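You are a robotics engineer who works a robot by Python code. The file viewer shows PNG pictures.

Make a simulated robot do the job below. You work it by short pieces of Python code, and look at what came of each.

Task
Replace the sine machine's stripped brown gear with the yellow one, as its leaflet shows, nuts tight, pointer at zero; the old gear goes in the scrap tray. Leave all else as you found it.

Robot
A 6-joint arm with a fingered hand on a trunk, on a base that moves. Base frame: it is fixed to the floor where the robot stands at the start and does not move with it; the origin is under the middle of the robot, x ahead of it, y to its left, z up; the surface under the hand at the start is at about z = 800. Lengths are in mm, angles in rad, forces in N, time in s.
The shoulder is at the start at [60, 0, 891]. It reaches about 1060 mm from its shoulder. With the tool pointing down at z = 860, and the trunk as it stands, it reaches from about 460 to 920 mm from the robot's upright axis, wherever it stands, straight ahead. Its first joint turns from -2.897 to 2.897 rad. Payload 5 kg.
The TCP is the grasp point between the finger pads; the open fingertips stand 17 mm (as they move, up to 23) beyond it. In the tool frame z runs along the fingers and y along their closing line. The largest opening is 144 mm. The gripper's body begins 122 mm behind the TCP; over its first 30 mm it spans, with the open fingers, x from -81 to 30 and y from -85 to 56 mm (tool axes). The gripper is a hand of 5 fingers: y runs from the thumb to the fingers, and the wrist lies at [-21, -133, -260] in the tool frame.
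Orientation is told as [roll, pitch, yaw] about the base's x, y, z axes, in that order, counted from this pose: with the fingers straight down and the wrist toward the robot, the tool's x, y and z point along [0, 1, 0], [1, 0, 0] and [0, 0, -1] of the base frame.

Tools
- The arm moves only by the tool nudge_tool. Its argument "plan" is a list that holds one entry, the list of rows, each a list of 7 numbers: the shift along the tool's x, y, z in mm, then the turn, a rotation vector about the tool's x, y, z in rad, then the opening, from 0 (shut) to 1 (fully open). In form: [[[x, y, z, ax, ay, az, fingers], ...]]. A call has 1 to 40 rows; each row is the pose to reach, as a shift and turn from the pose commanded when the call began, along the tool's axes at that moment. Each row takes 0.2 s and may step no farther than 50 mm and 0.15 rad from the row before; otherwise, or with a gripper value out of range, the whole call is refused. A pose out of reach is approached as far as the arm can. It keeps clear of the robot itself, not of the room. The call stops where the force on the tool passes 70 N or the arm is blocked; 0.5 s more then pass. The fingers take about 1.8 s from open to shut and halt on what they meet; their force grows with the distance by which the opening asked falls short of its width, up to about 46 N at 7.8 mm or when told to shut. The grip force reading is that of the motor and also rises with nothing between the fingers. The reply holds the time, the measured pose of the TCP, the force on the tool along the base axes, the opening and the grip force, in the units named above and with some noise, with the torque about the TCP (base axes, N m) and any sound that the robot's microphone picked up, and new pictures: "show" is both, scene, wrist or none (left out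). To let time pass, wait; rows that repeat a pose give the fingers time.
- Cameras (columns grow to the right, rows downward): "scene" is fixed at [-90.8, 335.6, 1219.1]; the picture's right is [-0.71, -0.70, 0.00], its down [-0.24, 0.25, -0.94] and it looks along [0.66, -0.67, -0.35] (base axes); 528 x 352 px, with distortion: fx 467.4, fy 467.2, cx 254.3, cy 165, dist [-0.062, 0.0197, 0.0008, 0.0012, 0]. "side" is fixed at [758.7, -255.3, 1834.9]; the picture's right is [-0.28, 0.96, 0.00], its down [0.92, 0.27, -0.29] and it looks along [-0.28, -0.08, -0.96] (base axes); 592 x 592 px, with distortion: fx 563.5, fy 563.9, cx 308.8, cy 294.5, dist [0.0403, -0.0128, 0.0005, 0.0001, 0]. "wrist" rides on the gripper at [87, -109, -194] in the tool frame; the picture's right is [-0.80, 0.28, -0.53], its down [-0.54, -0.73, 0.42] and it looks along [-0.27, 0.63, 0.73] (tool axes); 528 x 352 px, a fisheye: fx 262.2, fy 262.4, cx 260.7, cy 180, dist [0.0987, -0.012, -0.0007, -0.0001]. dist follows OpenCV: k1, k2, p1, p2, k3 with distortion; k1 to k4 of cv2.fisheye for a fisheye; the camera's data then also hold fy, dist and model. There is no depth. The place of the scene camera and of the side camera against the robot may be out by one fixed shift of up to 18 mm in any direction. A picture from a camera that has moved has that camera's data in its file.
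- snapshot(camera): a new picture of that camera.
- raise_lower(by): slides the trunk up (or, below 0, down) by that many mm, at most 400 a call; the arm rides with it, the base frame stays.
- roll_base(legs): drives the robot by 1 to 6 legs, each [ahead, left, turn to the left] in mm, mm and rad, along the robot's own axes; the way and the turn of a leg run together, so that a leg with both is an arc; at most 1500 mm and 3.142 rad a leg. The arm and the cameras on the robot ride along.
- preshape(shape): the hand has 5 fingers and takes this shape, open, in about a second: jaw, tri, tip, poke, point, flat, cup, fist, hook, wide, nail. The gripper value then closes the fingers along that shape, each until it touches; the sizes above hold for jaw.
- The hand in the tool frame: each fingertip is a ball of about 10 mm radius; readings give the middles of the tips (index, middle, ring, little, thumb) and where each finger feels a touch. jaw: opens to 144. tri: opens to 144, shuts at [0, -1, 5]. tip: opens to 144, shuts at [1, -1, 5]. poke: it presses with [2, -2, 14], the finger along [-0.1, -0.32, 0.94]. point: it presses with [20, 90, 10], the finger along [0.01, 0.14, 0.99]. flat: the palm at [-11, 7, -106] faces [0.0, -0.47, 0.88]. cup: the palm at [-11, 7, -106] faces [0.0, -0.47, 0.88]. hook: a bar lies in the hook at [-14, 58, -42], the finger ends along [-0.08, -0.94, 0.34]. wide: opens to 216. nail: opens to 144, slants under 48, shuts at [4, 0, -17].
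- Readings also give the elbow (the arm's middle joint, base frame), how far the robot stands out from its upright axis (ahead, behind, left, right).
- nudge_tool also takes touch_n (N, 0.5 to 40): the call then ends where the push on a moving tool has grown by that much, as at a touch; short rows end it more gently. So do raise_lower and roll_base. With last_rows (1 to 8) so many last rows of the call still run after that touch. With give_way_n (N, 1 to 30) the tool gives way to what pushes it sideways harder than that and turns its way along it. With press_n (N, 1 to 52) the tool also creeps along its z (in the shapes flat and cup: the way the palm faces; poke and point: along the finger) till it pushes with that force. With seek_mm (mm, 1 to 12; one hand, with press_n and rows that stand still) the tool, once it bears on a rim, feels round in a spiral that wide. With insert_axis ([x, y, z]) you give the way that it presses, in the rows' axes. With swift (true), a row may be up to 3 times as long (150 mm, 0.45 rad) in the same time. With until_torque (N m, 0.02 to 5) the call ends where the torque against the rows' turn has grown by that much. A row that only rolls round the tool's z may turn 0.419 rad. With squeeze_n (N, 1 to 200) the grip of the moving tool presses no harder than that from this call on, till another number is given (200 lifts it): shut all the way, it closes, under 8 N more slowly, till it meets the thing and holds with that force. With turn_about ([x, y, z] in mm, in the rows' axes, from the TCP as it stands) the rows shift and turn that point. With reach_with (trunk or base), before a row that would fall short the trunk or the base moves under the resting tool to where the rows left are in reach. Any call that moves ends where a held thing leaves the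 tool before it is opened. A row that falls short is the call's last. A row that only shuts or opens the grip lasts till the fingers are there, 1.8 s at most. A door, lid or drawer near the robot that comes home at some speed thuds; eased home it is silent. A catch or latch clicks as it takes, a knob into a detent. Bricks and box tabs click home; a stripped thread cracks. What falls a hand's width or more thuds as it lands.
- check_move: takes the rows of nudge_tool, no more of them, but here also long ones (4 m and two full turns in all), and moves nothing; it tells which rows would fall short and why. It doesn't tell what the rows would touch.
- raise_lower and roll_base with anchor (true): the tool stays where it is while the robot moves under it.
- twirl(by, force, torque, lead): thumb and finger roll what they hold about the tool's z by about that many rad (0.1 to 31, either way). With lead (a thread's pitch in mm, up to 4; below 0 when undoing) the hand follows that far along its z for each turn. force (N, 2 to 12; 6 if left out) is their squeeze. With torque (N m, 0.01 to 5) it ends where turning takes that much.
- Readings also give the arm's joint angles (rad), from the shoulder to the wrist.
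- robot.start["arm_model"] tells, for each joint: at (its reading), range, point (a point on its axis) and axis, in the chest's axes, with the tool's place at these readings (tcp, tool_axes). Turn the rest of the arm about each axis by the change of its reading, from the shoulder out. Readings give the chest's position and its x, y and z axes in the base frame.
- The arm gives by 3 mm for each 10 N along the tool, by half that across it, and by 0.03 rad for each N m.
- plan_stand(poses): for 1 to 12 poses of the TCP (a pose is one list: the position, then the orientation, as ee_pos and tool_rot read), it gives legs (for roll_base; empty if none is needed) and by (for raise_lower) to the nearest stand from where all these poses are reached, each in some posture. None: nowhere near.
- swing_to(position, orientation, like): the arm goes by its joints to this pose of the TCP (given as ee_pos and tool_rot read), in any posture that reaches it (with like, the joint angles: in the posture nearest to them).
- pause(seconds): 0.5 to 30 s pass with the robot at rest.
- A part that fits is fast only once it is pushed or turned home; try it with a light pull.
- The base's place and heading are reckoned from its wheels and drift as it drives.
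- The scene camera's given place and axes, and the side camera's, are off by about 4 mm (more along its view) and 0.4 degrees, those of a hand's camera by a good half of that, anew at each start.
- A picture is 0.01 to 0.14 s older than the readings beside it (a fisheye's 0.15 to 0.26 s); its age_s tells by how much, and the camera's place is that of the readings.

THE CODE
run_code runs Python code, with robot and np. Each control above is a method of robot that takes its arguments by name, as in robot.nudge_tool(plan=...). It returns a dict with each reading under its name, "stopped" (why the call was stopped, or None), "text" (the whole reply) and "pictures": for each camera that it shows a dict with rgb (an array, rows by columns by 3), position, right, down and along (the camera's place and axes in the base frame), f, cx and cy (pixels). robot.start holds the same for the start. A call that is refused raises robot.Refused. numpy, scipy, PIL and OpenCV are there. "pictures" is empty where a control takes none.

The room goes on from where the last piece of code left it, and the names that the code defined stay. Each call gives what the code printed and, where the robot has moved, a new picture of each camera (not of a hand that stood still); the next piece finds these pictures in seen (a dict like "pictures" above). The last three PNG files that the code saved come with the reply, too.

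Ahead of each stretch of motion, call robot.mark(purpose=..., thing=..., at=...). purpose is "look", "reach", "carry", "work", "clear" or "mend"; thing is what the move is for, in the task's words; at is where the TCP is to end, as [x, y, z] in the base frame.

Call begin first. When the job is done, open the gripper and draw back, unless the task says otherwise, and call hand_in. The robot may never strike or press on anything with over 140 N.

Request:
begin()

```text
The code runs in /workdir/runs/start0.
clock: 0.0
ee_pos: [404.8, -191.3, 1063.7]
tool_rot: [0.0, -0.001, 0.0]
contact_force: [0.0, 0.7, 0.7]
wrist_torque: [-0.03, 0.0, -0.01]
width: 143.9
gripper_force: 0.0
shape: jaw
fingertips: [[8.5, 81.2, 5.0], [-15.6, 81.8, 6.1], [-39.0, 82.6, 0.5], [-60.8, 79.9, -26.5], [0.0, -82.7, 4.1]]
joint angles: [0.794, -0.4, 0.0, 1.838, 0.038, 1.487, -1.271]
elbow: [-9.4, 72.2, 1233.5]
trunk travel left (down, up): [-300.0, 290.0]
robot x, y, heading: [-1.4, -1.3, 0.001]
stands out: [511.0, 319.0, 319.0, 319.0]
chest position: [0.2, 0.7, 891.3]
chest axes: [[1.0, 0.0, -0.0001], [0.0, 1.0, -0.0001], [0.0001, 0.0001, 1.0]]
at 0 s; pictures: scene, wrist, side
```

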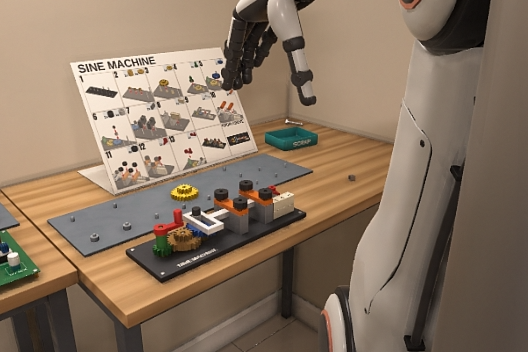

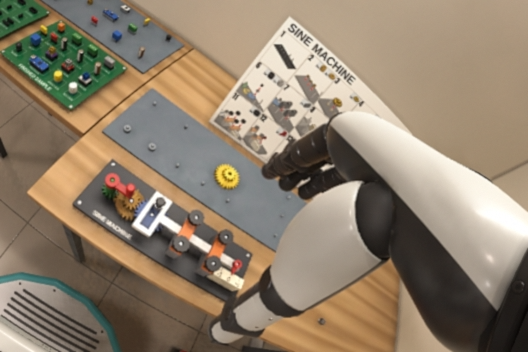

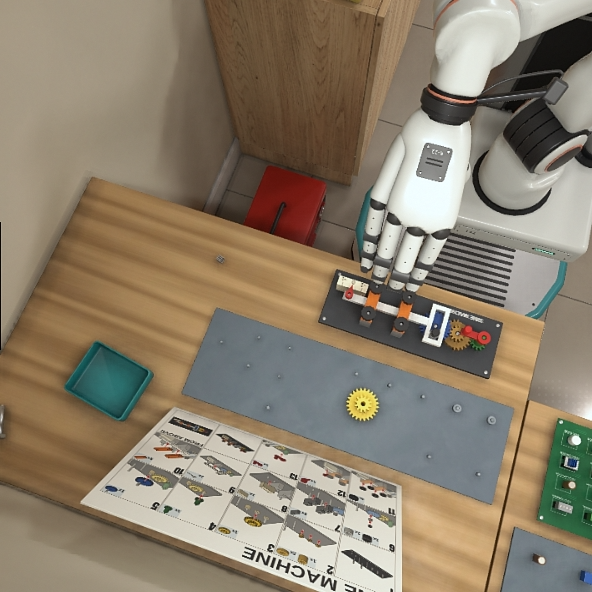

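```python
import numpy as np, cv2
from PIL import Image
print(robot.start.keys())
for k,v in robot.start.items():
    if k!='pictures': print(k, v)
P=robot.start['pictures']
for c in P:
    print(c,{k:v for k,v in P[c].items() if k!='rgb'})
def crop(img,x0,y0,x1,y1,s,name):
    im=Image.fromarray(img[y0:y1,x0:x1]).resize((int((x1-x0)*s),int((y1-y0)*s)),Image.LANCZOS); im.save(name); return im
crop(P['scene']['rgb'],60,40,270,200,6,'a.png')
crop(P['side']['rgb'],310,260,520,390,6,'b.png')
im=crop(P['side']['rgb'],70,400,420,592,4,'c.png'); im.rotate(180).save('c.png')
```

```text
dict_keys(['stopped', 'text', 'clock', 'ee_pos', 'tool_rot', 'contact_force', 'wrist_torque', 'width', 'gripper_force', 'shape', 'fingertips', 'joint angles', 'elbow', 'trunk travel left (down, up)', 'robot x, y, heading', 'stands out', 'chest position', 'chest axes', 'pictures', 'arm_model'])
stopped None
text clock: 0.0
ee_pos: [404.8, -191.3, 1063.7]
tool_rot: [0.0, -0.001, 0.0]
contact_force: [0.0, 0.7, 0.7]
wrist_torque: [-0.03, 0.0, -0.01]
width: 143.9
gripper_force: 0.0
shape: jaw
fingertips: [[8.5, 81.2, 5.0], [-15.6, 81.8, 6.1], [-39.0, 82.6, 0.5], [-60.8, 79.9, -26.5], [0.0, -82.7, 4.1]]
joint angles: [0.794, -0.4, 0.0, 1.838, 0.038, 1.487, -1.271]
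elbow: [-9.4, 72.2, 1233.5]
trunk travel left (down, up): [-300.0, 290.0]
robot x, y, heading: [-1.4, -1.3, 0.001]
stands out: [511.0, 319.0, 319.0, 319.0]
chest position: [0.2, 0.7, 891.3]
chest axes: [[1.0, 0.0, -0.0001], [0.0, 1.0, -0.0001], [0.0001, 0.0001, 1.0]]
clock 0.0
ee_pos [404.8, -191.3, 1063.7]
tool_rot [0.0, -0.001, 0.0]
contact_force [0.0, 0.7, 0.7]
wrist_torque [-0.03, 0.0, -0.01]
width 143.9
gripper_force 0.0
shape jaw
fingertips [[8.5, 81.2, 5.0], [-15.6, 81.8, 6.1], [-39.0, 82.6, 0.5], [-60.8, 79.9, -26.5], [0.0, -82.7, 4.1]]
joint angles [0.794, -0.4, 0.0, 1.838, 0.038, 1.487, -1.271]
elbow [-9.4, 72.2, 1233.5]
trunk travel left (down, up) [-300.0, 290.0]
robot x, y, heading [-1.4, -1.3, 0.001]
stands out [511.0, 319.0, 319.0, 319.0]
chest position [0.2, 0.7, 891.3]
chest axes [[1.0, 0.0, -0.0001], [0.0, 1.0, -0.0001], [0.0001, 0.0001, 1.0]]
arm_model {'at': [0.79482, -0.39898, 0.0, 1.83783, 0.03787, 1.4872, -1.2713], 'range': [[-2.86234, 2.86234], [-1.46608, 2.05949], [0.0, 0.0], [0.03491, 2.56563], [-2.86234, 2.86234], [-2.86234, 2.86234], [-3.00197, 3.00197]], 'point': [[60.0, -0.1, -171.4], [59.9, -0.1, 0.2], [31.1, 29.3, 98.0], [-11.1, 72.2, 341.4], [76.5, -17.0, 397.5], [270.2, -214.4, 434.2], [312.3, -214.4, 378.3]], 'axis': [[0.0001, 0.0001, -1.0], [0.7137, 0.7004, 0.0001], [0.0, 0.0, 0.0], [0.7137, 0.7004, 0.0001], [0.6943, -0.7075, 0.1316], [0.9618, 0.2553, 0.0984], [0.6017, -0.0001, -0.7987]], 'slides': [False, False, False, False, False, False, False], 'tcp': [403.5, -193.1, 174.0], 'tool_axes': [[0.0003, 1.0, 0.0001], [1.0, -0.0003, -0.0001], [-0.0001, 0.0001, -1.0]]}
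scene {'position': array([ -90.8,  335.6, 1219.1]), 'right': array([-0.7122, -0.702 ,  0.    ]), 'down': array([-0.2444,  0.2479, -0.9375]), 'along': array([ 0.6581, -0.6676, -0.3481]), 'f': 467.4, 'cx': 254.3, 'cy': 165.0, 'fy': 467.2, 'dist': array([-0.062 ,  0.0197,  0.0008,  0.0012,  0.    ]), 'model': 'radial', 'age_s': 0.028}
wrist {'position': array([ 295.4, -106.1, 1259.7]), 'right': array([ 0.2835, -0.7966,  0.5339]), 'down': array([-0.726 , -0.542 , -0.4233]), 'along': array([ 0.6266, -0.2676, -0.732 ]), 'f': 262.2, 'cx': 260.7, 'cy': 180.0, 'fy': 262.4, 'dist': array([ 0.0987, -0.012 , -0.0007, -0.0001]), 'model': 'fisheye', 'age_s': 0.219}
side {'position': array([ 758.7, -255.3, 1834.9]), 'right': array([-0.2811,  0.9597,  0.    ]), 'down': array([ 0.9185,  0.269 , -0.2899]), 'along': array([-0.2782, -0.0815, -0.9571]), 'f': 563.5, 'cx': 308.8, 'cy': 294.5, 'fy': 563.9, 'dist': array([ 0.0403, -0.0128,  0.0005,  0.0001,  0.    ]), 'model': 'radial', 'age_s': 0.051}
at 0 s; pictures: a.png, b.png, c.png
```

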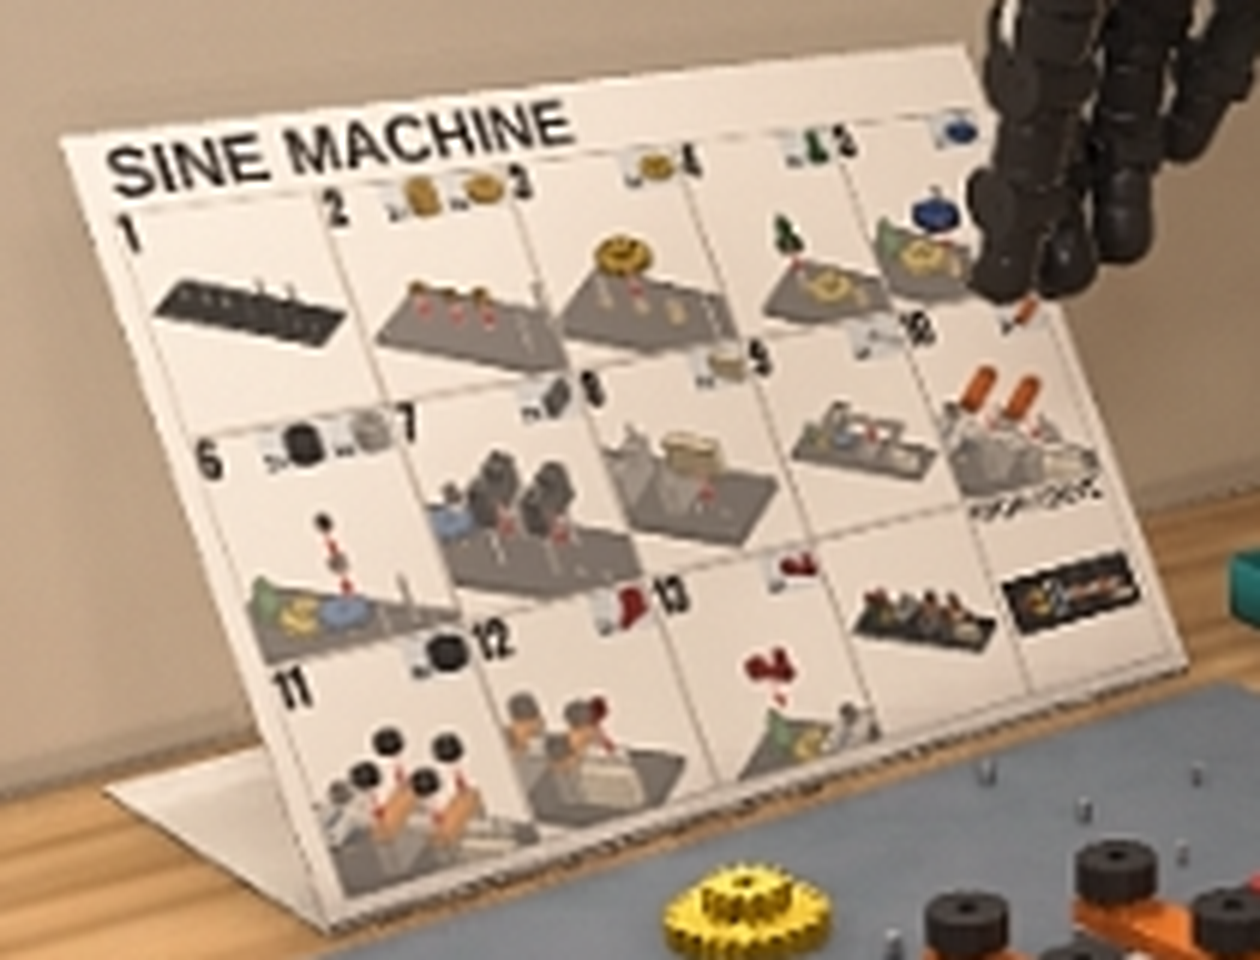

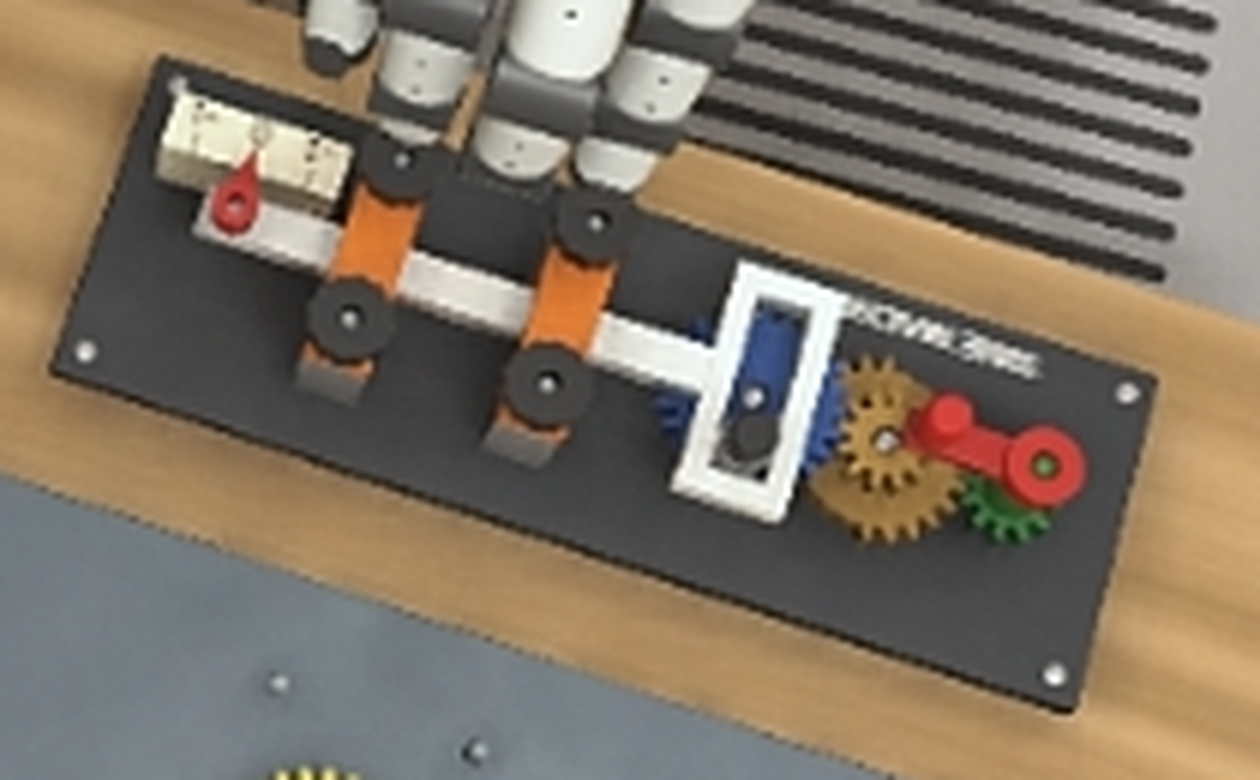

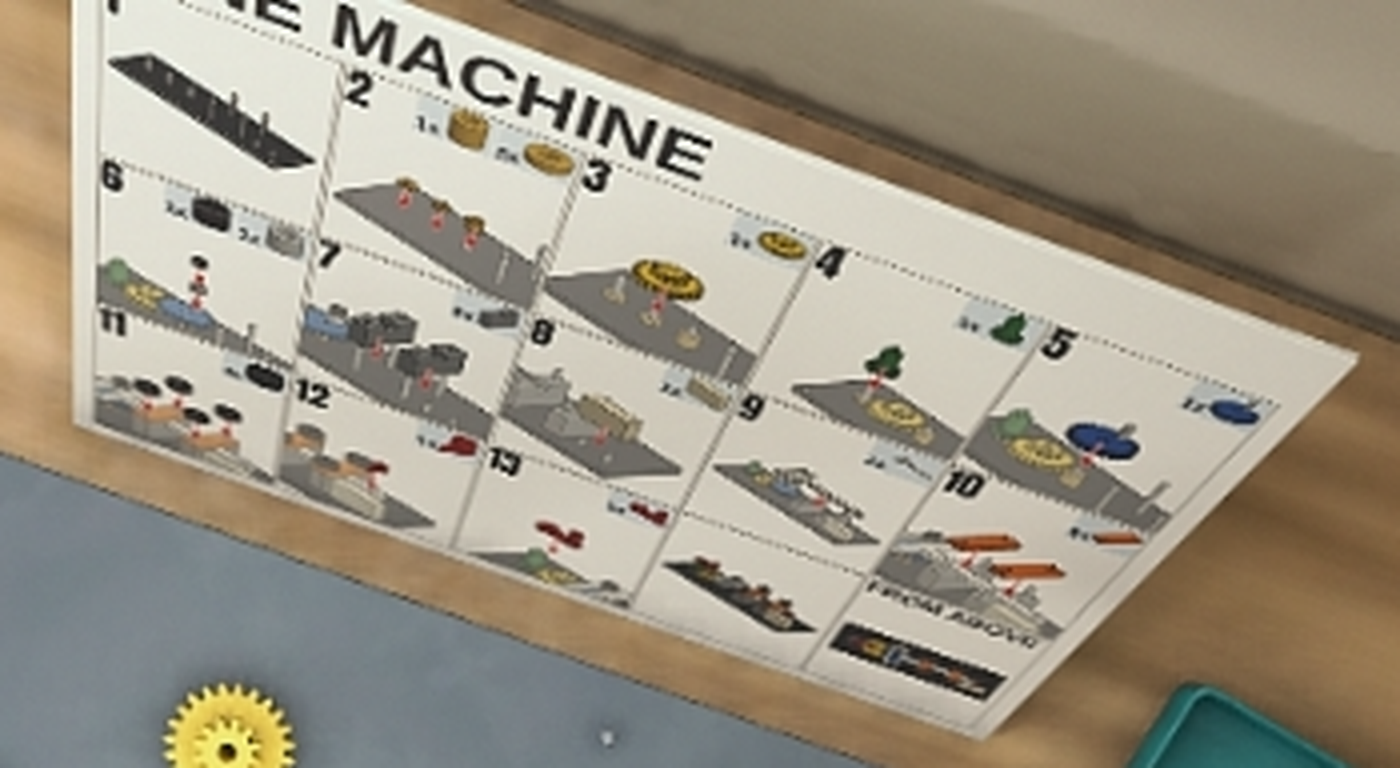

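```python
def avg(cam,n=12):
    L=[];p=None
    for i in range(n):
        r=robot.snapshot(camera=cam); p=r['pictures'][cam]; L.append(p['rgb'].astype(np.float32))
    q=dict(p); q['rgb']=np.clip(np.mean(L,0),0,255).astype(np.uint8); q['std']=np.std(L,0).mean()
    return q
S0={c:avg(c) for c in ['scene','side','wrist']}
for c in S0: print(c,S0[c]['std'],S0[c]['position'])
crop(S0['scene']['rgb'],120,170,320,290,7,'a.png')
crop(S0['wrist']['rgb'],60,150,270,310,6,'b.png')
crop(S0['side']['rgb'],170,250,530,510,4,'c.png')
```

```text
scene 0.7162162 [ -90.8  335.6 1219.1]
side 0.71586406 [ 758.7 -255.3 1834.9]
wrist 6.0213065 [ 295.4 -106.1 1259.7]
at 0 s; pictures: a.png, b.png, c.png
```

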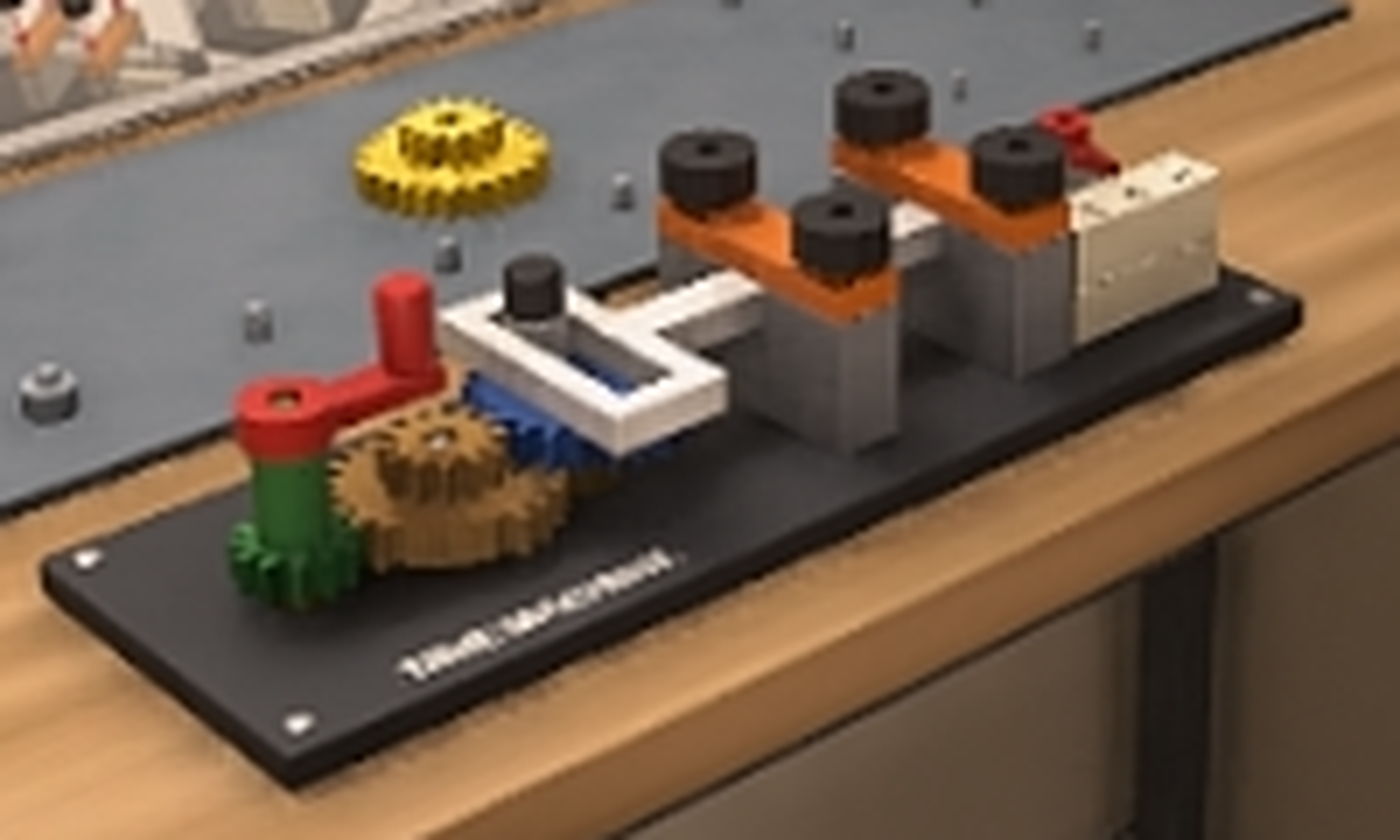

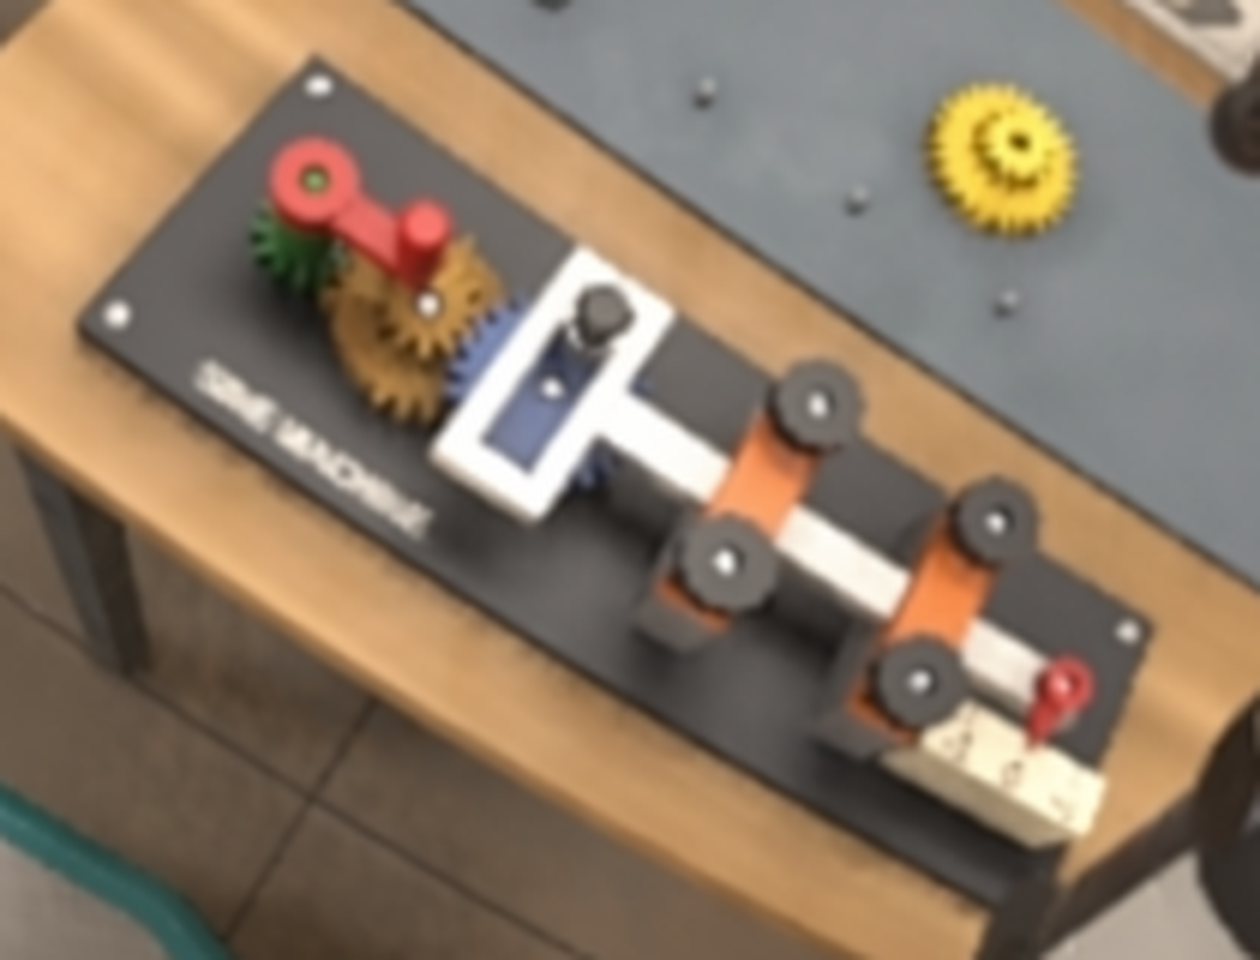

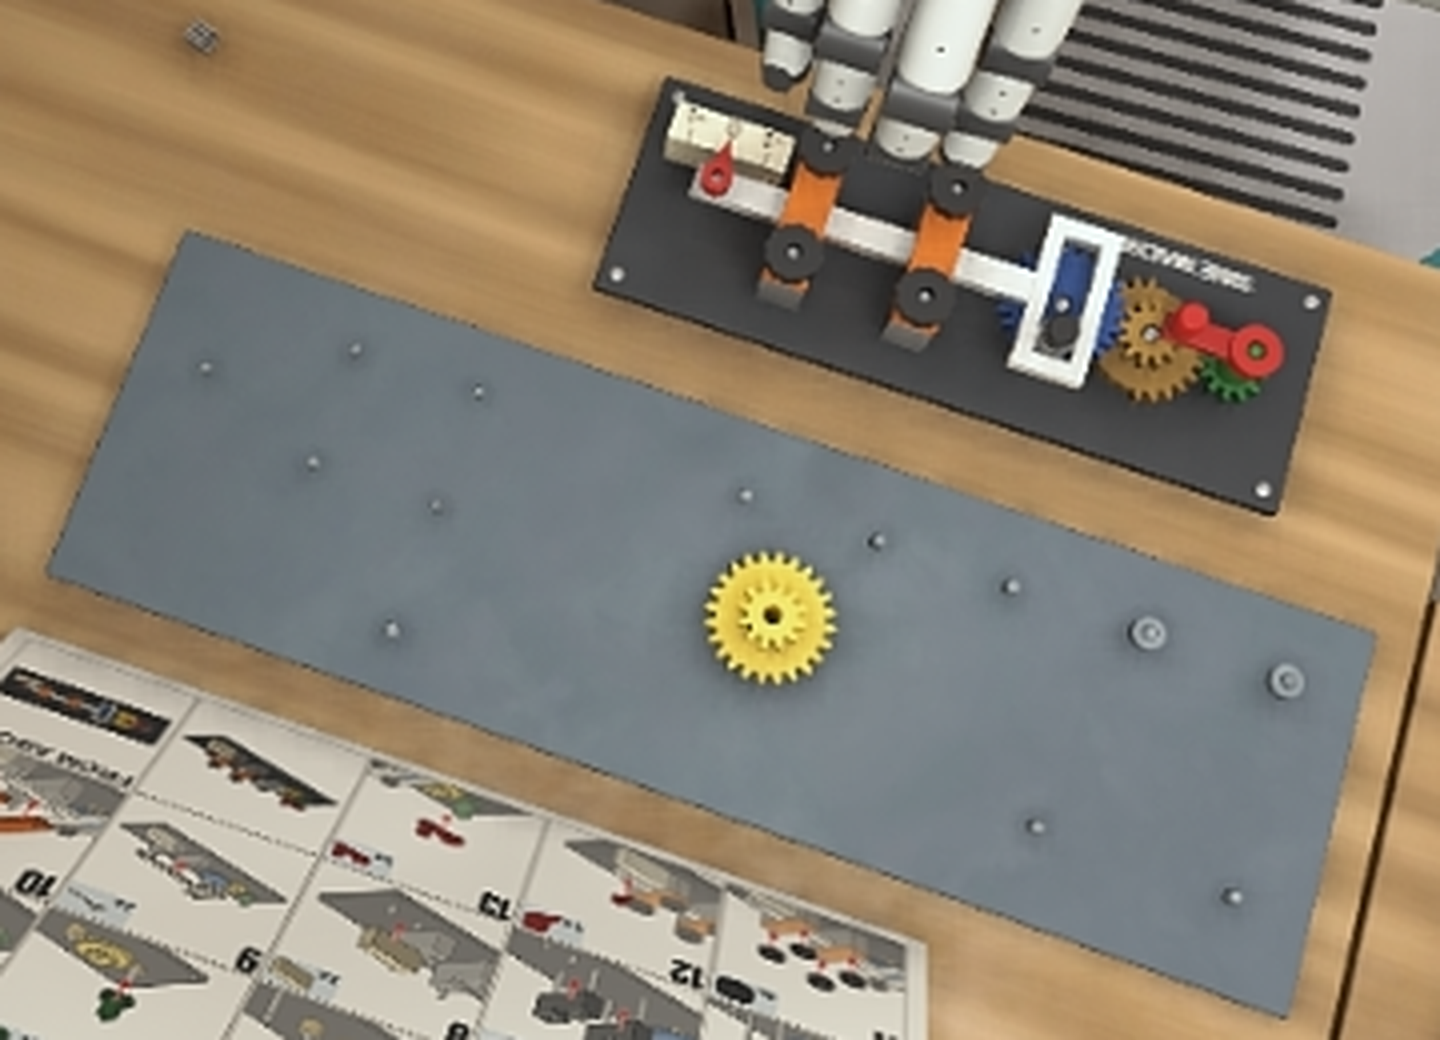

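```python
from scipy.spatial.transform import Rotation as Rot
from scipy.optimize import least_squares
from PIL import ImageDraw
def camR(c):
    R=np.array([c['right'],c['down'],c['along']],float)
    u,s,vt=np.linalg.svd(R); return u@vt
def proj(c,X):
    X=np.atleast_2d(np.array(X,float)); Y=(X-np.array(c['position']))@camR(c).T
    d=c['dist']
    if c['model']=='fisheye':
        r=np.hypot(Y[:,0],Y[:,1]); th=np.arctan2(r,Y[:,2])
        td=th*(1+d[0]*th**2+d[1]*th**4+d[2]*th**6+d[3]*th**8)
        x=Y[:,0]/np.maximum(r,1e-9)*td; y=Y[:,1]/np.maximum(r,1e-9)*td
    else:
        a=Y[:,0]/Y[:,2]; b=Y[:,1]/Y[:,2]; r2=a*a+b*b
        k=1+d[0]*r2+d[1]*r2**2+d[4]*r2**3
        x=a*k+2*d[2]*a*b+d[3]*(r2+2*a*a); y=b*k+d[2]*(r2+2*b*b)+2*d[3]*a*b
    return np.stack([c['f']*x+c['cx'],c['fy']*y+c['cy']],1)
def ray(c,uv):
    K=np.array([[c['f'],0,c['cx']],[0,c['fy'],c['cy']],[0,0,1]]); p=np.array(uv,float).reshape(-1,1,2)
    if c['model']=='fisheye': n=cv2.fisheye.undistortPoints(p,K,np.array(c['dist'],float))
    else: n=cv2.undistortPoints(p,K,np.array(c['dist'],float))
    n=n.reshape(-1,2); v=np.c_[n,np.ones(len(n))]@camR(c)
    return v/np.linalg.norm(v,axis=1,keepdims=True)
def onz(c,uv,z):
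    v=ray(c,uv); p=np.array(c['position']); t=(z-p[2])/v[:,2]
    return (p+v*t[:,None]).squeeze()
def tri(obs):
    A=np.zeros((3,3));b=np.zeros(3)
    for c,uv in obs:
        v=ray(c,uv)[0];M=np.eye(3)-np.outer(v,v);A+=M;b+=M@np.array(c['position'])
    X=np.linalg.solve(A,b)
    return X,[np.round(proj(c,X)[0]-np.array(uv),2) for c,uv in obs]
np.set_printoptions(precision=2,suppress=True,linewidth=160)
def un(p,x0,y0,s): return ((p[0]+.5)/s-.5+x0,(p[1]+.5)/s-.5+y0)
sc=lambda *p:un(p,120,170,7); wr=lambda *p:un(p,60,150,6); sd=lambda *p:un(p,170,250,4)
OB={
'scrFL':dict(scene=sc(88,557),wrist=wr(318,85),side=sd(1263,489)),
'scrNL':dict(scene=sc(299,721),wrist=wr(117,315),side=sd(1311,301)),
'scrFR':dict(wrist=wr(1128,631),side=sd(617,274)),
'scrNR':dict(scene=sc(1259,297),side=sd(680,97)),
'nutFL':dict(scene=sc(708,149),wrist=wr(817,404),side=sd(925,295)),
'nutNL':dict(scene=sc(842,210),wrist=wr(725,561),side=sd(957,188)),
'nutFR':dict(scene=sc(882,89),wrist=wr(996,522),side=sd(793,252)),
'nutNR':dict(scene=sc(1018,145),wrist=wr(920,681),side=sd(828,147)),
'crankhub':dict(scene=sc(284,398),wrist=wr(315,180),side=sd(1257,350)),
'knob':dict(scene=sc(402,283),wrist=wr(427,222),side=sd(1194,318)),
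'axle2':dict(scene=sc(440,438),wrist=wr(428,304),side=sd(1151,333)),
'axle3':dict(wrist=wr(552,388),side=sd(1062,304)),
'cap':dict(scene=sc(533,268),wrist=wr(606,309),side=sd(1063,327)),
'yellow':dict(scene=sc(450,119),wrist=wr(1019,142),side=sd(772,614)),
'ptr':dict(scene=sc(1063,118),wrist=wr(1066,684),side=sd(717,177)),
'peg3':dict(scene=sc(257,308),wrist=wr(707,89),side=sd(1011,586)),
'peg4':dict(scene=sc(447,243),wrist=wr(857,197),side=sd(878,540)),
'peg5':dict(scene=sc(623,181),wrist=wr(1008,299),side=sd(746,495)),
}
for k,o in OB.items():
    X,e=tri([(S0[c],uv) for c,uv in o.items()]); 
    s=''
    if 'scene' in o and 'side' in o: s=tri([(S0[c],o[c]) for c in ['scene','side']])
    print(k,X,e,s)
```

```text
scrFL [512.75   3.4  824.5 ] [array([1.49, 1.86]), array([ 1.34, -2.5 ]), array([ 0.59, -1.05])] (array([515.85,   3.  , 826.55]), [array([ 0.56, -0.02]), array([0.38, 0.36])])
scrNL [421.85   7.36 825.04] [array([1.84, 1.46]), array([ 0.89, -2.72]), array([ 0.39, -0.89])] (array([424.67,   7.43, 826.41]), [array([ 0.64, -0.05]), array([0.38, 0.38])])
scrFR [ 498.33 -301.62  812.69] [array([0.25, 0.3 ]), array([0.29, 0.3 ])] 
scrNR [ 410.52 -296.21  826.11] [array([ 0.35, -0.09]), array([0.17, 0.32])] (array([ 410.52, -296.21,  826.11]), [array([ 0.35, -0.09]), array([0.17, 0.32])])
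nutFL [ 484.66 -166.3   883.28] [array([1.26, 2.12]), array([ 2.55, -2.62]), array([ 1.48, -1.14])] (array([ 488.59, -167.91,  885.8 ]), [array([ 0.43, -0.06]), array([0.27, 0.37])])
nutNL [ 433.58 -164.02  883.93] [array([1.1 , 1.96]), array([ 2.8 , -2.47]), array([ 1.62, -1.2 ])] (array([ 437.53, -166.  ,  885.78]), [array([ 0.32, -0.06]), array([0.18, 0.26])])
nutFR [ 482.07 -225.63  882.78] [array([1.2 , 2.16]), array([ 2.79, -2.47]), array([ 1.69, -1.  ])] (array([ 486.01, -227.49,  885.58]), [array([ 0.42, -0.08]), array([0.25, 0.38])])
nutNR [ 431.02 -223.13  883.46] [array([0.86, 1.97]), array([ 2.83, -2.31]), array([ 1.58, -1.19])] (array([ 434.81, -225.19,  885.54]), [array([ 0.11, -0.02]), array([0.06, 0.1 ])])
crankhub [465.89 -23.53 873.8 ] [array([1.65, 1.8 ]), array([ 1.2, -3. ]), array([ 0.44, -1.09])] (array([469.02, -23.72, 875.77]), [array([ 0.5 , -0.03]), array([0.32, 0.33])])
knob [464.92 -55.99 891.45] [array([1.29, 1.71]), array([ 1.43, -2.73]), array([ 0.57, -1.13])] (array([468.01, -56.5 , 893.28]), [array([ 0.31, -0.03]), array([0.2 , 0.22])])
axle2 [464.05 -63.6  849.18] [array([1.47, 1.63]), array([ 1.46, -2.54]), array([ 0.77, -1.  ])] (array([467.21, -64.18, 850.83]), [array([ 0.52, -0.05]), array([0.32, 0.36])])
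axle3 [ 461.42 -103.84  839.18] [array([0.01, 0.01]), array([0.02, 0.01])] 
cap [ 479.56 -105.14  873.46] [array([1.42, 1.66]), array([ 1.66, -2.45]), array([ 0.98, -0.89])] (array([ 482.72, -105.95,  875.34]), [array([ 0.57, -0.06]), array([0.36, 0.44])])
yellow [ 630.39 -192.83  839.32] [array([1.1 , 2.15]), array([ 2.1 , -2.07]), array([ 1.31, -0.85])] (array([ 633.53, -194.  ,  842.93]), [array([ 0.53, -0.05]), array([0.4, 0.5])])
ptr [ 454.73 -266.59  870.59] [array([1.01, 1.93]), array([ 2.68, -2.14]), array([ 1.63, -0.88])] (array([ 458.32, -268.5 ,  873.04]), [array([ 0.3 , -0.07]), array([0.17, 0.28])])
peg3 [586.77 -94.47 827.53] [array([1.29, 2.25]), array([ 2.03, -2.45]), array([ 1.12, -1.16])] (array([590.37, -95.56, 830.62]), [array([ 0.55, -0.03]), array([0.4 , 0.44])])
peg4 [ 583.66 -155.1   827.28] [array([1.09, 2.24]), array([ 2.31, -2.25]), array([ 1.36, -1.12])] (array([ 587.31, -156.55,  830.49]), [array([ 0.45, -0.04]), array([0.32, 0.39])])
peg5 [ 581.16 -216.36  827.61] [array([0.83, 2.08]), array([ 2.35, -1.89]), array([ 1.42, -0.96])] (array([ 584.49, -217.96,  830.77]), [array([ 0.32, -0.04]), array([0.22, 0.3 ])])
at 0 s; pictures: none, as the robot has not moved
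```

```python
def adj(c,dp,dr):
    q=dict(c); R=Rot.from_rotvec(dr).as_matrix(); q['position']=np.array(c['position'])+dp
    M=camR(c)@R.T; q['right'],q['down'],q['along']=M; return q
names=list(OB); X0=np.array([tri([(S0[c],uv) for c,uv in OB[k].items()])[0] for k in names])
def cams(p):
    return dict(scene=adj(S0['scene'],p[0:3]+p[3:6],p[6:9]),side=adj(S0['side'],p[0:3]+p[9:12],p[12:15]),wrist=adj(S0['wrist'],p[15:18],p[18:21]))
def res(p):
    C=cams(p); X=p[21:].reshape(-1,3); r=[]
    for i,k in enumerate(names):
        for c,uv in OB[k].items(): r+=list((proj(C[c],X[i])[0]-uv)/0.25)
    r+=list(p[0:3]/9)+list(p[3:6]/2.5)+list(p[6:9]/0.004)+list(p[9:12]/2.5)+list(p[12:15]/0.004)+list(p[15:18]/1.5)+list(p[18:21]/0.0025)
    for g in (['scrFL','scrNL','scrFR','scrNR'],['nutFL','nutNL','nutFR','nutNR'],['peg3','peg4','peg5']):
        z=np.array([X[names.index(k),2] for k in g]); r+=list((z-z.mean())/0.1)
    return np.array(r)
s=least_squares(res,np.r_[np.zeros(21),X0.ravel()],x_scale='jac')
print(s.cost,s.x[:21]); C0=cams(s.x)
cov=np.linalg.inv(s.jac.T@s.jac); sg=np.sqrt(np.diag(cov))
PT={k:s.x[21+3*i:24+3*i] for i,k in enumerate(names)}
for i,k in enumerate(names): print(k,PT[k],sg[21+3*i:24+3*i])
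zp=PT['peg3'][2]
for p in [(206,368),(355,349),(313,462),(479,391),(436,505),(392,630),(746,495),(878,540),(1011,586),(1149,633),(1286,681),(1037,826),(1233,896)]:
    print('peg',p,onz(C0['side'],sd(*p),zp))
for p in [(188,231),(48,575),(1376,634),(1285,1016)]: print('mat',onz(C0['side'],sd(*p),803))
for p in [(98,342),(153,374),(122,420),(65,386)]: print('tray',onz(C0['side'],p,825))
for p in [(176,408),(402,486)]: print('leaf bottom',onz(C0['side'],p,803))
print('leaf top',tri([(C0['side'],(81,503)),(C0['scene'],(220.5,47))]))
print('loose nut',onz(C0['side'],(220,259),805))
crop(S0['scene']['rgb'],40,110,370,290,4,'a.png')
crop(S0['side']['rgb'],0,230,260,460,5,'b.png')
```

```text
21.471795787072143 [-4.78  1.3  -9.46 -0.16 -0.33 -1.06  0.    0.   -0.   -0.21  0.44  0.33 -0.   -0.   -0.    0.13 -0.04  0.26 -0.    0.    0.  ]
scrFL [511.6    4.08 813.29] [1.92 1.85 2.34]
scrNL [420.07   8.35 813.28] [1.81 1.82 2.34]
scrFR [ 497.45 -301.11  813.3 ] [1.92 2.   2.34]
scrNR [ 405.36 -295.67  813.26] [1.84 1.98 2.34]
nutFL [ 483.51 -167.06  872.32] [1.83 1.78 2.16]
nutNL [ 432.1  -164.79  872.32] [1.76 1.76 2.16]
nutFR [ 480.73 -226.83  872.3 ] [1.83 1.83 2.16]
nutNR [ 429.41 -224.47  872.31] [1.77 1.81 2.16]
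crankhub [464.61 -22.96 862.79] [1.82 1.79 2.2 ]
knob [463.75 -55.73 880.56] [1.8  1.76 2.15]
axle2 [462.73 -63.39 837.77] [1.82 1.78 2.29]
axle3 [ 460.96 -104.42  838.86] [1.82 1.78 2.46]
cap [ 478.44 -105.35  862.44] [1.82 1.76 2.22]
yellow [ 629.3  -193.56  829.41] [2.11 1.89 2.46]
ptr [ 453.18 -268.23  859.67] [1.82 1.89 2.25]
peg3 [585.87 -94.64 816.98] [2.03 1.83 2.42]
peg4 [ 582.65 -155.66  816.97] [2.02 1.85 2.42]
peg5 [ 580.13 -217.35  816.98] [2.02 1.89 2.42]
peg (206, 368) [ 592.89 -468.47  816.98]
peg (355, 349) [ 565.54 -406.04  816.98]
peg (313, 462) [ 620.21 -408.32  816.98]
peg (479, 391) [ 568.34 -346.01  816.98]
peg (436, 505) [ 623.22 -349.47  816.98]
peg (392, 630) [ 681.09 -351.82  816.98]
peg (746, 495) [ 580.02 -217.47  816.98]
peg (878, 540) [ 582.86 -156.03  816.98]
peg (1011, 586) [585.93 -94.93 816.98]
peg (1149, 633) [588.73 -32.57 816.98]
peg (1286, 681) [591.99  28.47 816.98]
peg (1037, 826) [681.85 -61.89 816.98]
peg (1233, 896) [685.95  23.5  816.98]
mat [ 530.91 -500.82  803.  ]
mat [ 699.86 -508.73  803.  ]
mat [558.36  66.56 803.  ]
mat [726.03  57.39 803.  ]
tray [ 656.3  -678.88  825.  ]
tray [ 683.04 -563.59  825.  ]
tray [ 772.23 -586.18  825.  ]
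tray [ 745.22 -703.63  825.  ]
leaf bottom [ 726.86 -509.41  803.  ]
leaf bottom [741.59 -92.61 803.  ]
leaf top (array([ 875.34, -517.95, 1066.28]), [array([-0.6 , -1.03]), array([-0.54,  0.09])])
loose nut [ 438.05 -525.56  805.  ]
at 0 s; pictures: a.png, b.png
```

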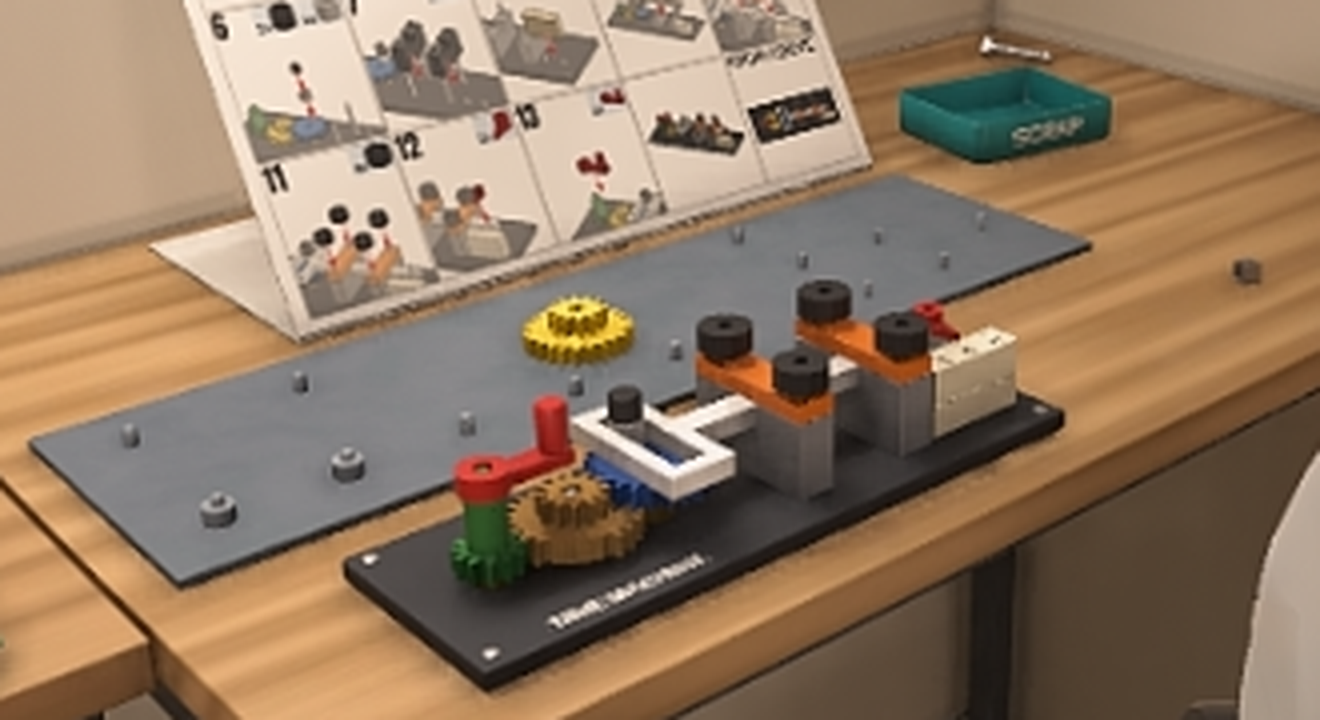

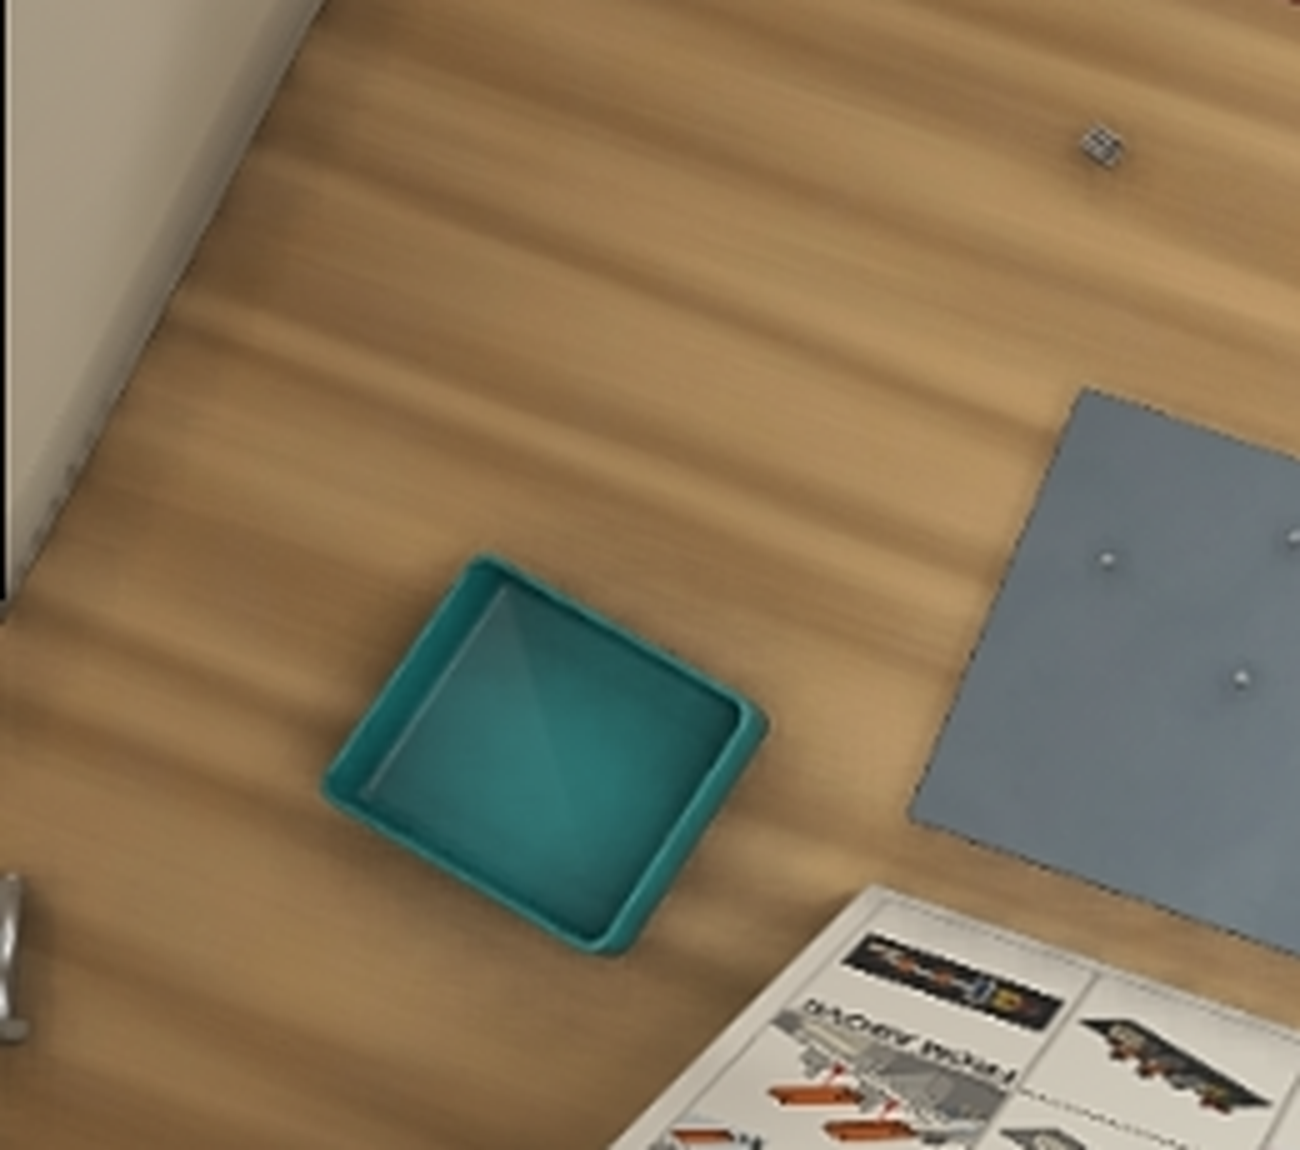

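```python
for i in range(3):
    r=robot.snapshot(camera='wrist'); print(r['text'][:600]); print({k:v for k,v in r['pictures']['wrist'].items() if k in('position','along','age_s')})
R0=np.array([[0,1,0],[1,0,0],[0,0,-1.]]).T
def Rof(rpy): return Rot.from_euler('xyz',rpy).as_matrix()@R0
def rpyof(R): return Rot.from_matrix(R@R0.T).as_euler('xyz')
cmdP=np.array(robot.start['ee_pos'],float); cmdR=Rof([0,0,0])
def row(p,R,g,P0=None,R0_=None):
    P0=cmdP if P0 is None else P0; Rr=cmdR if R0_ is None else R0_
    return [float(v) for v in list(Rr.T@(np.array(p)-P0))+list(Rot.from_matrix(Rr.T@R).as_rotvec())+[g]]
for nm,p in dict(crank=[464.6,-23,858],nutNL=[432,-165,868],nutNR=[429,-224,868],nutFL=[483,-167,868],gear=[463,-63,828],mat=[590,28,815],mat2=[620,-408,815],tray=[714,-633,830]).items():
    for yaw in (0,-0.8,-1.57,0.8):
        r=robot.check_move(plan=[[row(np.array(p)+[0,0,60],Rof([0,0,yaw]),1),row(p,Rof([0,0,yaw]),1)]])
        print(nm,yaw,r['text'][:330].replace('\n',' | '))
```

```text
another posture of the arm reaches the last pose; with reach_with the robot looks for a place from which the rows are in reach) | fingertips at the last pose, as now bent (base frame): [[512.0, -158.0, 864.0], [513.0, -183.0, 863.
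nutNL -0.8 would fall short: row 1, 2 (row 1: the arm would meet the robot's body; short by 128.0 mm and 0.716 rad; another posture of the arm reaches the last pose; with reach_with the robot looks for a place from which the rows are in reach) | fingertips at the last pose, as now bent (base frame): [[494.0, -219.0, 864.0], [476.0, -237.0, 8
nutNL -1.57 would fall short: row 1, 2 (row 1: the arm would meet the robot's body; short by 133.0 mm and 1.484 rad; another posture of the arm reaches the last pose; with reach_with the robot looks for a place from which the rows are in reach) | fingertips at the last pose, as now bent (base frame): [[440.0, -248.0, 864.0], [415.0, -249.0, 8
nutNL 0.8 every row is in reach | fingertips at the last pose, as now bent (base frame): [[481.0, -102.0, 864.0], [499.0, -119.0, 863.0], [517.0, -134.0, 869.0], [530.0, -152.0, 895.0], [373.0, -226.0, 866.0]]
nutNR 0 every row is in reach | fingertips at the last pose, as now bent (base frame): [[509.0, -217.0, 864.0], [510.0, -242.0, 863.0], [511.0, -265.0, 869.0], [508.0, -287.0, 895.0], [345.0, -226.0, 866.0]]
nutNR -0.8 would fall short: row 1, 2 (row 1: the arm would meet the robot's body; short by 120.0 mm and 0.681 rad; another posture of the arm reaches the last pose; with reach_with the robot looks for a place from which the rows are in reach) | fingertips at the last pose, as now bent (base frame): [[491.0, -278.0, 864.0], [473.0, -296.0, 8
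nutNR -1.57 would fall short: row 1, 2 (row 1: the arm would meet the robot's body; short by 131.0 mm and 1.466 rad; another posture of the arm reaches the last pose; with reach_with the robot looks for a place from which the rows are in reach) | fingertips at the last pose, as now bent (base frame): [[437.0, -307.0, 864.0], [412.0, -308.0, 8
nutNR 0.8 every row is in reach | fingertips at the last pose, as now bent (base frame): [[478.0, -161.0, 864.0], [496.0, -178.0, 863.0], [514.0, -193.0, 869.0], [527.0, -211.0, 895.0], [370.0, -285.0, 866.0]]
nutFL 0 every row is in reach | fingertips at the last pose, as now bent (base frame): [[563.0, -160.0, 864.0], [564.0, -185.0, 863.0], [565.0, -208.0, 869.0], [562.0, -230.0, 895.0], [399.0, -169.0, 866.0]]
nutFL -0.8 would fall short: row 1, 2 (row 1: the arm would meet the robot's body; short by 136.0 mm and 0.681 rad; another posture of the arm reaches the last pose; with reach_with the robot looks for a place from which the rows are in reach) | fingertips at the last pose, as now bent (base frame): [[545.0, -221.0, 864.0], [527.0, -239.0, 8
nutFL -1.57 would fall short: row 1, 2 (row 1: the arm would meet the robot's body; short by 148.0 mm and 1.466 rad; another posture of the arm reaches the last pose; with reach_with the robot looks for a place from which the rows are in reach) | fingertips at the last pose, as now bent (base frame): [[491.0, -250.0, 864.0], [466.0, -251.0, 8
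nutFL 0.8 every row is in reach | fingertips at the last pose, as now bent (base frame): [[532.0, -104.0, 864.0], [550.0, -121.0, 863.0], [568.0, -136.0, 869.0], [581.0, -154.0, 895.0], [424.0, -228.0, 866.0]]
gear 0 would fall short: row 1, 2 (row 1: the arm would meet the robot's body; short by 197.0 mm and 0.0 rad; another posture of the arm reaches the last pose; with reach_with the robot looks for a place from which the rows are in reach) | fingertips at the last pose, as now bent (base frame): [[543.0, -56.0, 824.0], [544.0, -81.0, 823.0
gear -0.8 would fall short: row 1, 2 (row 1: the arm would meet the robot's body; short by 211.0 mm and 0.75 rad; another posture of the arm reaches the last pose; with reach_with the robot looks for a place from which the rows are in reach) | fingertips at the last pose, as now bent (base frame): [[525.0, -117.0, 824.0], [507.0, -135.0, 82
gear -1.57 would fall short: row 1, 2 (row 1: the arm would meet the robot's body; short by 216.0 mm and 1.501 rad; another posture of the arm reaches the last pose; with reach_with the robot looks for a place from which the rows are in reach) | fingertips at the last pose, as now bent (base frame): [[471.0, -146.0, 824.0], [446.0, -147.0, 8
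gear 0.8 every row is in reach | fingertips at the last pose, as now bent (base frame): [[512.0, 0.0, 824.0], [530.0, -17.0, 823.0], [548.0, -32.0, 829.0], [561.0, -50.0, 855.0], [404.0, -124.0, 826.0]]
mat 0 would fall short: row 1, 2 (row 1: the arm would meet the robot's body; short by 290.0 mm and 0.0 rad; another posture of the arm reaches the last pose; with reach_with the robot looks for a place from which the rows are in reach) | fingertips at the last pose, as now bent (base frame): [[670.0, 35.0, 811.0], [671.0, 10.0, 810.0],
mat -0.8 would fall short: row 1, 2 (row 1: the arm would meet the robot's body; short by 320.0 mm and 0.75 rad; another posture of the arm reaches the last pose; with reach_with the robot looks for a place from which the rows are in reach) | fingertips at the last pose, as now bent (base frame): [[652.0, -26.0, 811.0], [634.0, -44.0, 810.
mat -1.57 would fall short: row 1, 2 (row 1: the arm would meet the robot's body; short by 328.0 mm and 1.501 rad; another posture of the arm reaches the last pose; with reach_with the robot looks for a place from which the rows are in reach) | fingertips at the last pose, as now bent (base frame): [[598.0, -55.0, 811.0], [573.0, -56.0, 810
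mat 0.8 every row is in reach | fingertips at the last pose, as now bent (base frame): [[639.0, 91.0, 811.0], [657.0, 74.0, 810.0], [675.0, 59.0, 816.0], [688.0, 41.0, 842.0], [531.0, -33.0, 813.0]]
mat2 0 every row is in reach | fingertips at the last pose, as now bent (base frame): [[700.0, -401.0, 811.0], [701.0, -426.0, 810.0], [702.0, -449.0, 816.0], [699.0, -471.0, 842.0], [536.0, -410.0, 813.0]]
mat2 -0.8 every row is in reach | fingertips at the last pose, as now bent (base frame): [[682.0, -462.0, 811.0], [664.0, -480.0, 810.0], [649.0, -496.0, 816.0], [631.0, -510.0, 842.0], [561.0, -350.0, 813.0]]
mat2 -1.57 every row is in reach | fingertips at the last pose, as now bent (base frame): [[628.0, -491.0, 811.0], [603.0, -492.0, 810.0], [580.0, -493.0, 816.0], [558.0, -490.0, 842.0], [619.0, -327.0, 813.0]]
mat2 0.8 every row is in reach | fingertips at the last pose, as now bent (base frame): [[669.0, -345.0, 811.0], [687.0, -362.0, 810.0], [704.0, -377.0, 816.0], [718.0, -395.0, 842.0], [561.0, -469.0, 813.0]]
tray 0 would fall short: row 1, 2 (row 1: the arm is stretched; short by 137.0 mm and 0.0 rad; no clear posture reaches the last pose from here; it does with the base 141.0 mm ahead and -141.0 to the left; with reach_with the robot looks for a place from which the rows are in reach) | fingertips at the last pose, as now bent (base frame)
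tray -0.8 would fall short: row 1, 2 (row 1: the arm is stretched; short by 68.0 mm and 0.105 rad; no clear posture reaches the last pose from here; it does with the base 71.0 mm ahead and -71.0 to the left; it does with the tool turned by [0.0, -0.524, 0.0] rad about the base axes; with reach_with the robot looks for a place from which t
tray -1.57 would fall short: row 1, 2 (row 1: the arm is stretched; short by 81.0 mm and 0.209 rad; no clear posture reaches the last pose from here; it does with the base 71.0 mm ahead and -71.0 to the left and the trunk moved by 150.0; it does with the tool turned by [-0.367, -0.367, 0.0] rad about the base axes; with reach_with the robo
tray 0.8 would fall short: row 1, 2 (row 1: the arm is stretched; short by 216.0 mm and 0.297 rad; no clear posture reaches the last pose from here; it does with the base 212.0 mm ahead and -212.0 to the left; with reach_with the robot looks for a place from which the rows are in reach) | fingertips at the last pose, as now bent (base fram
at 0 s; pictures: scene, wrist, side
```

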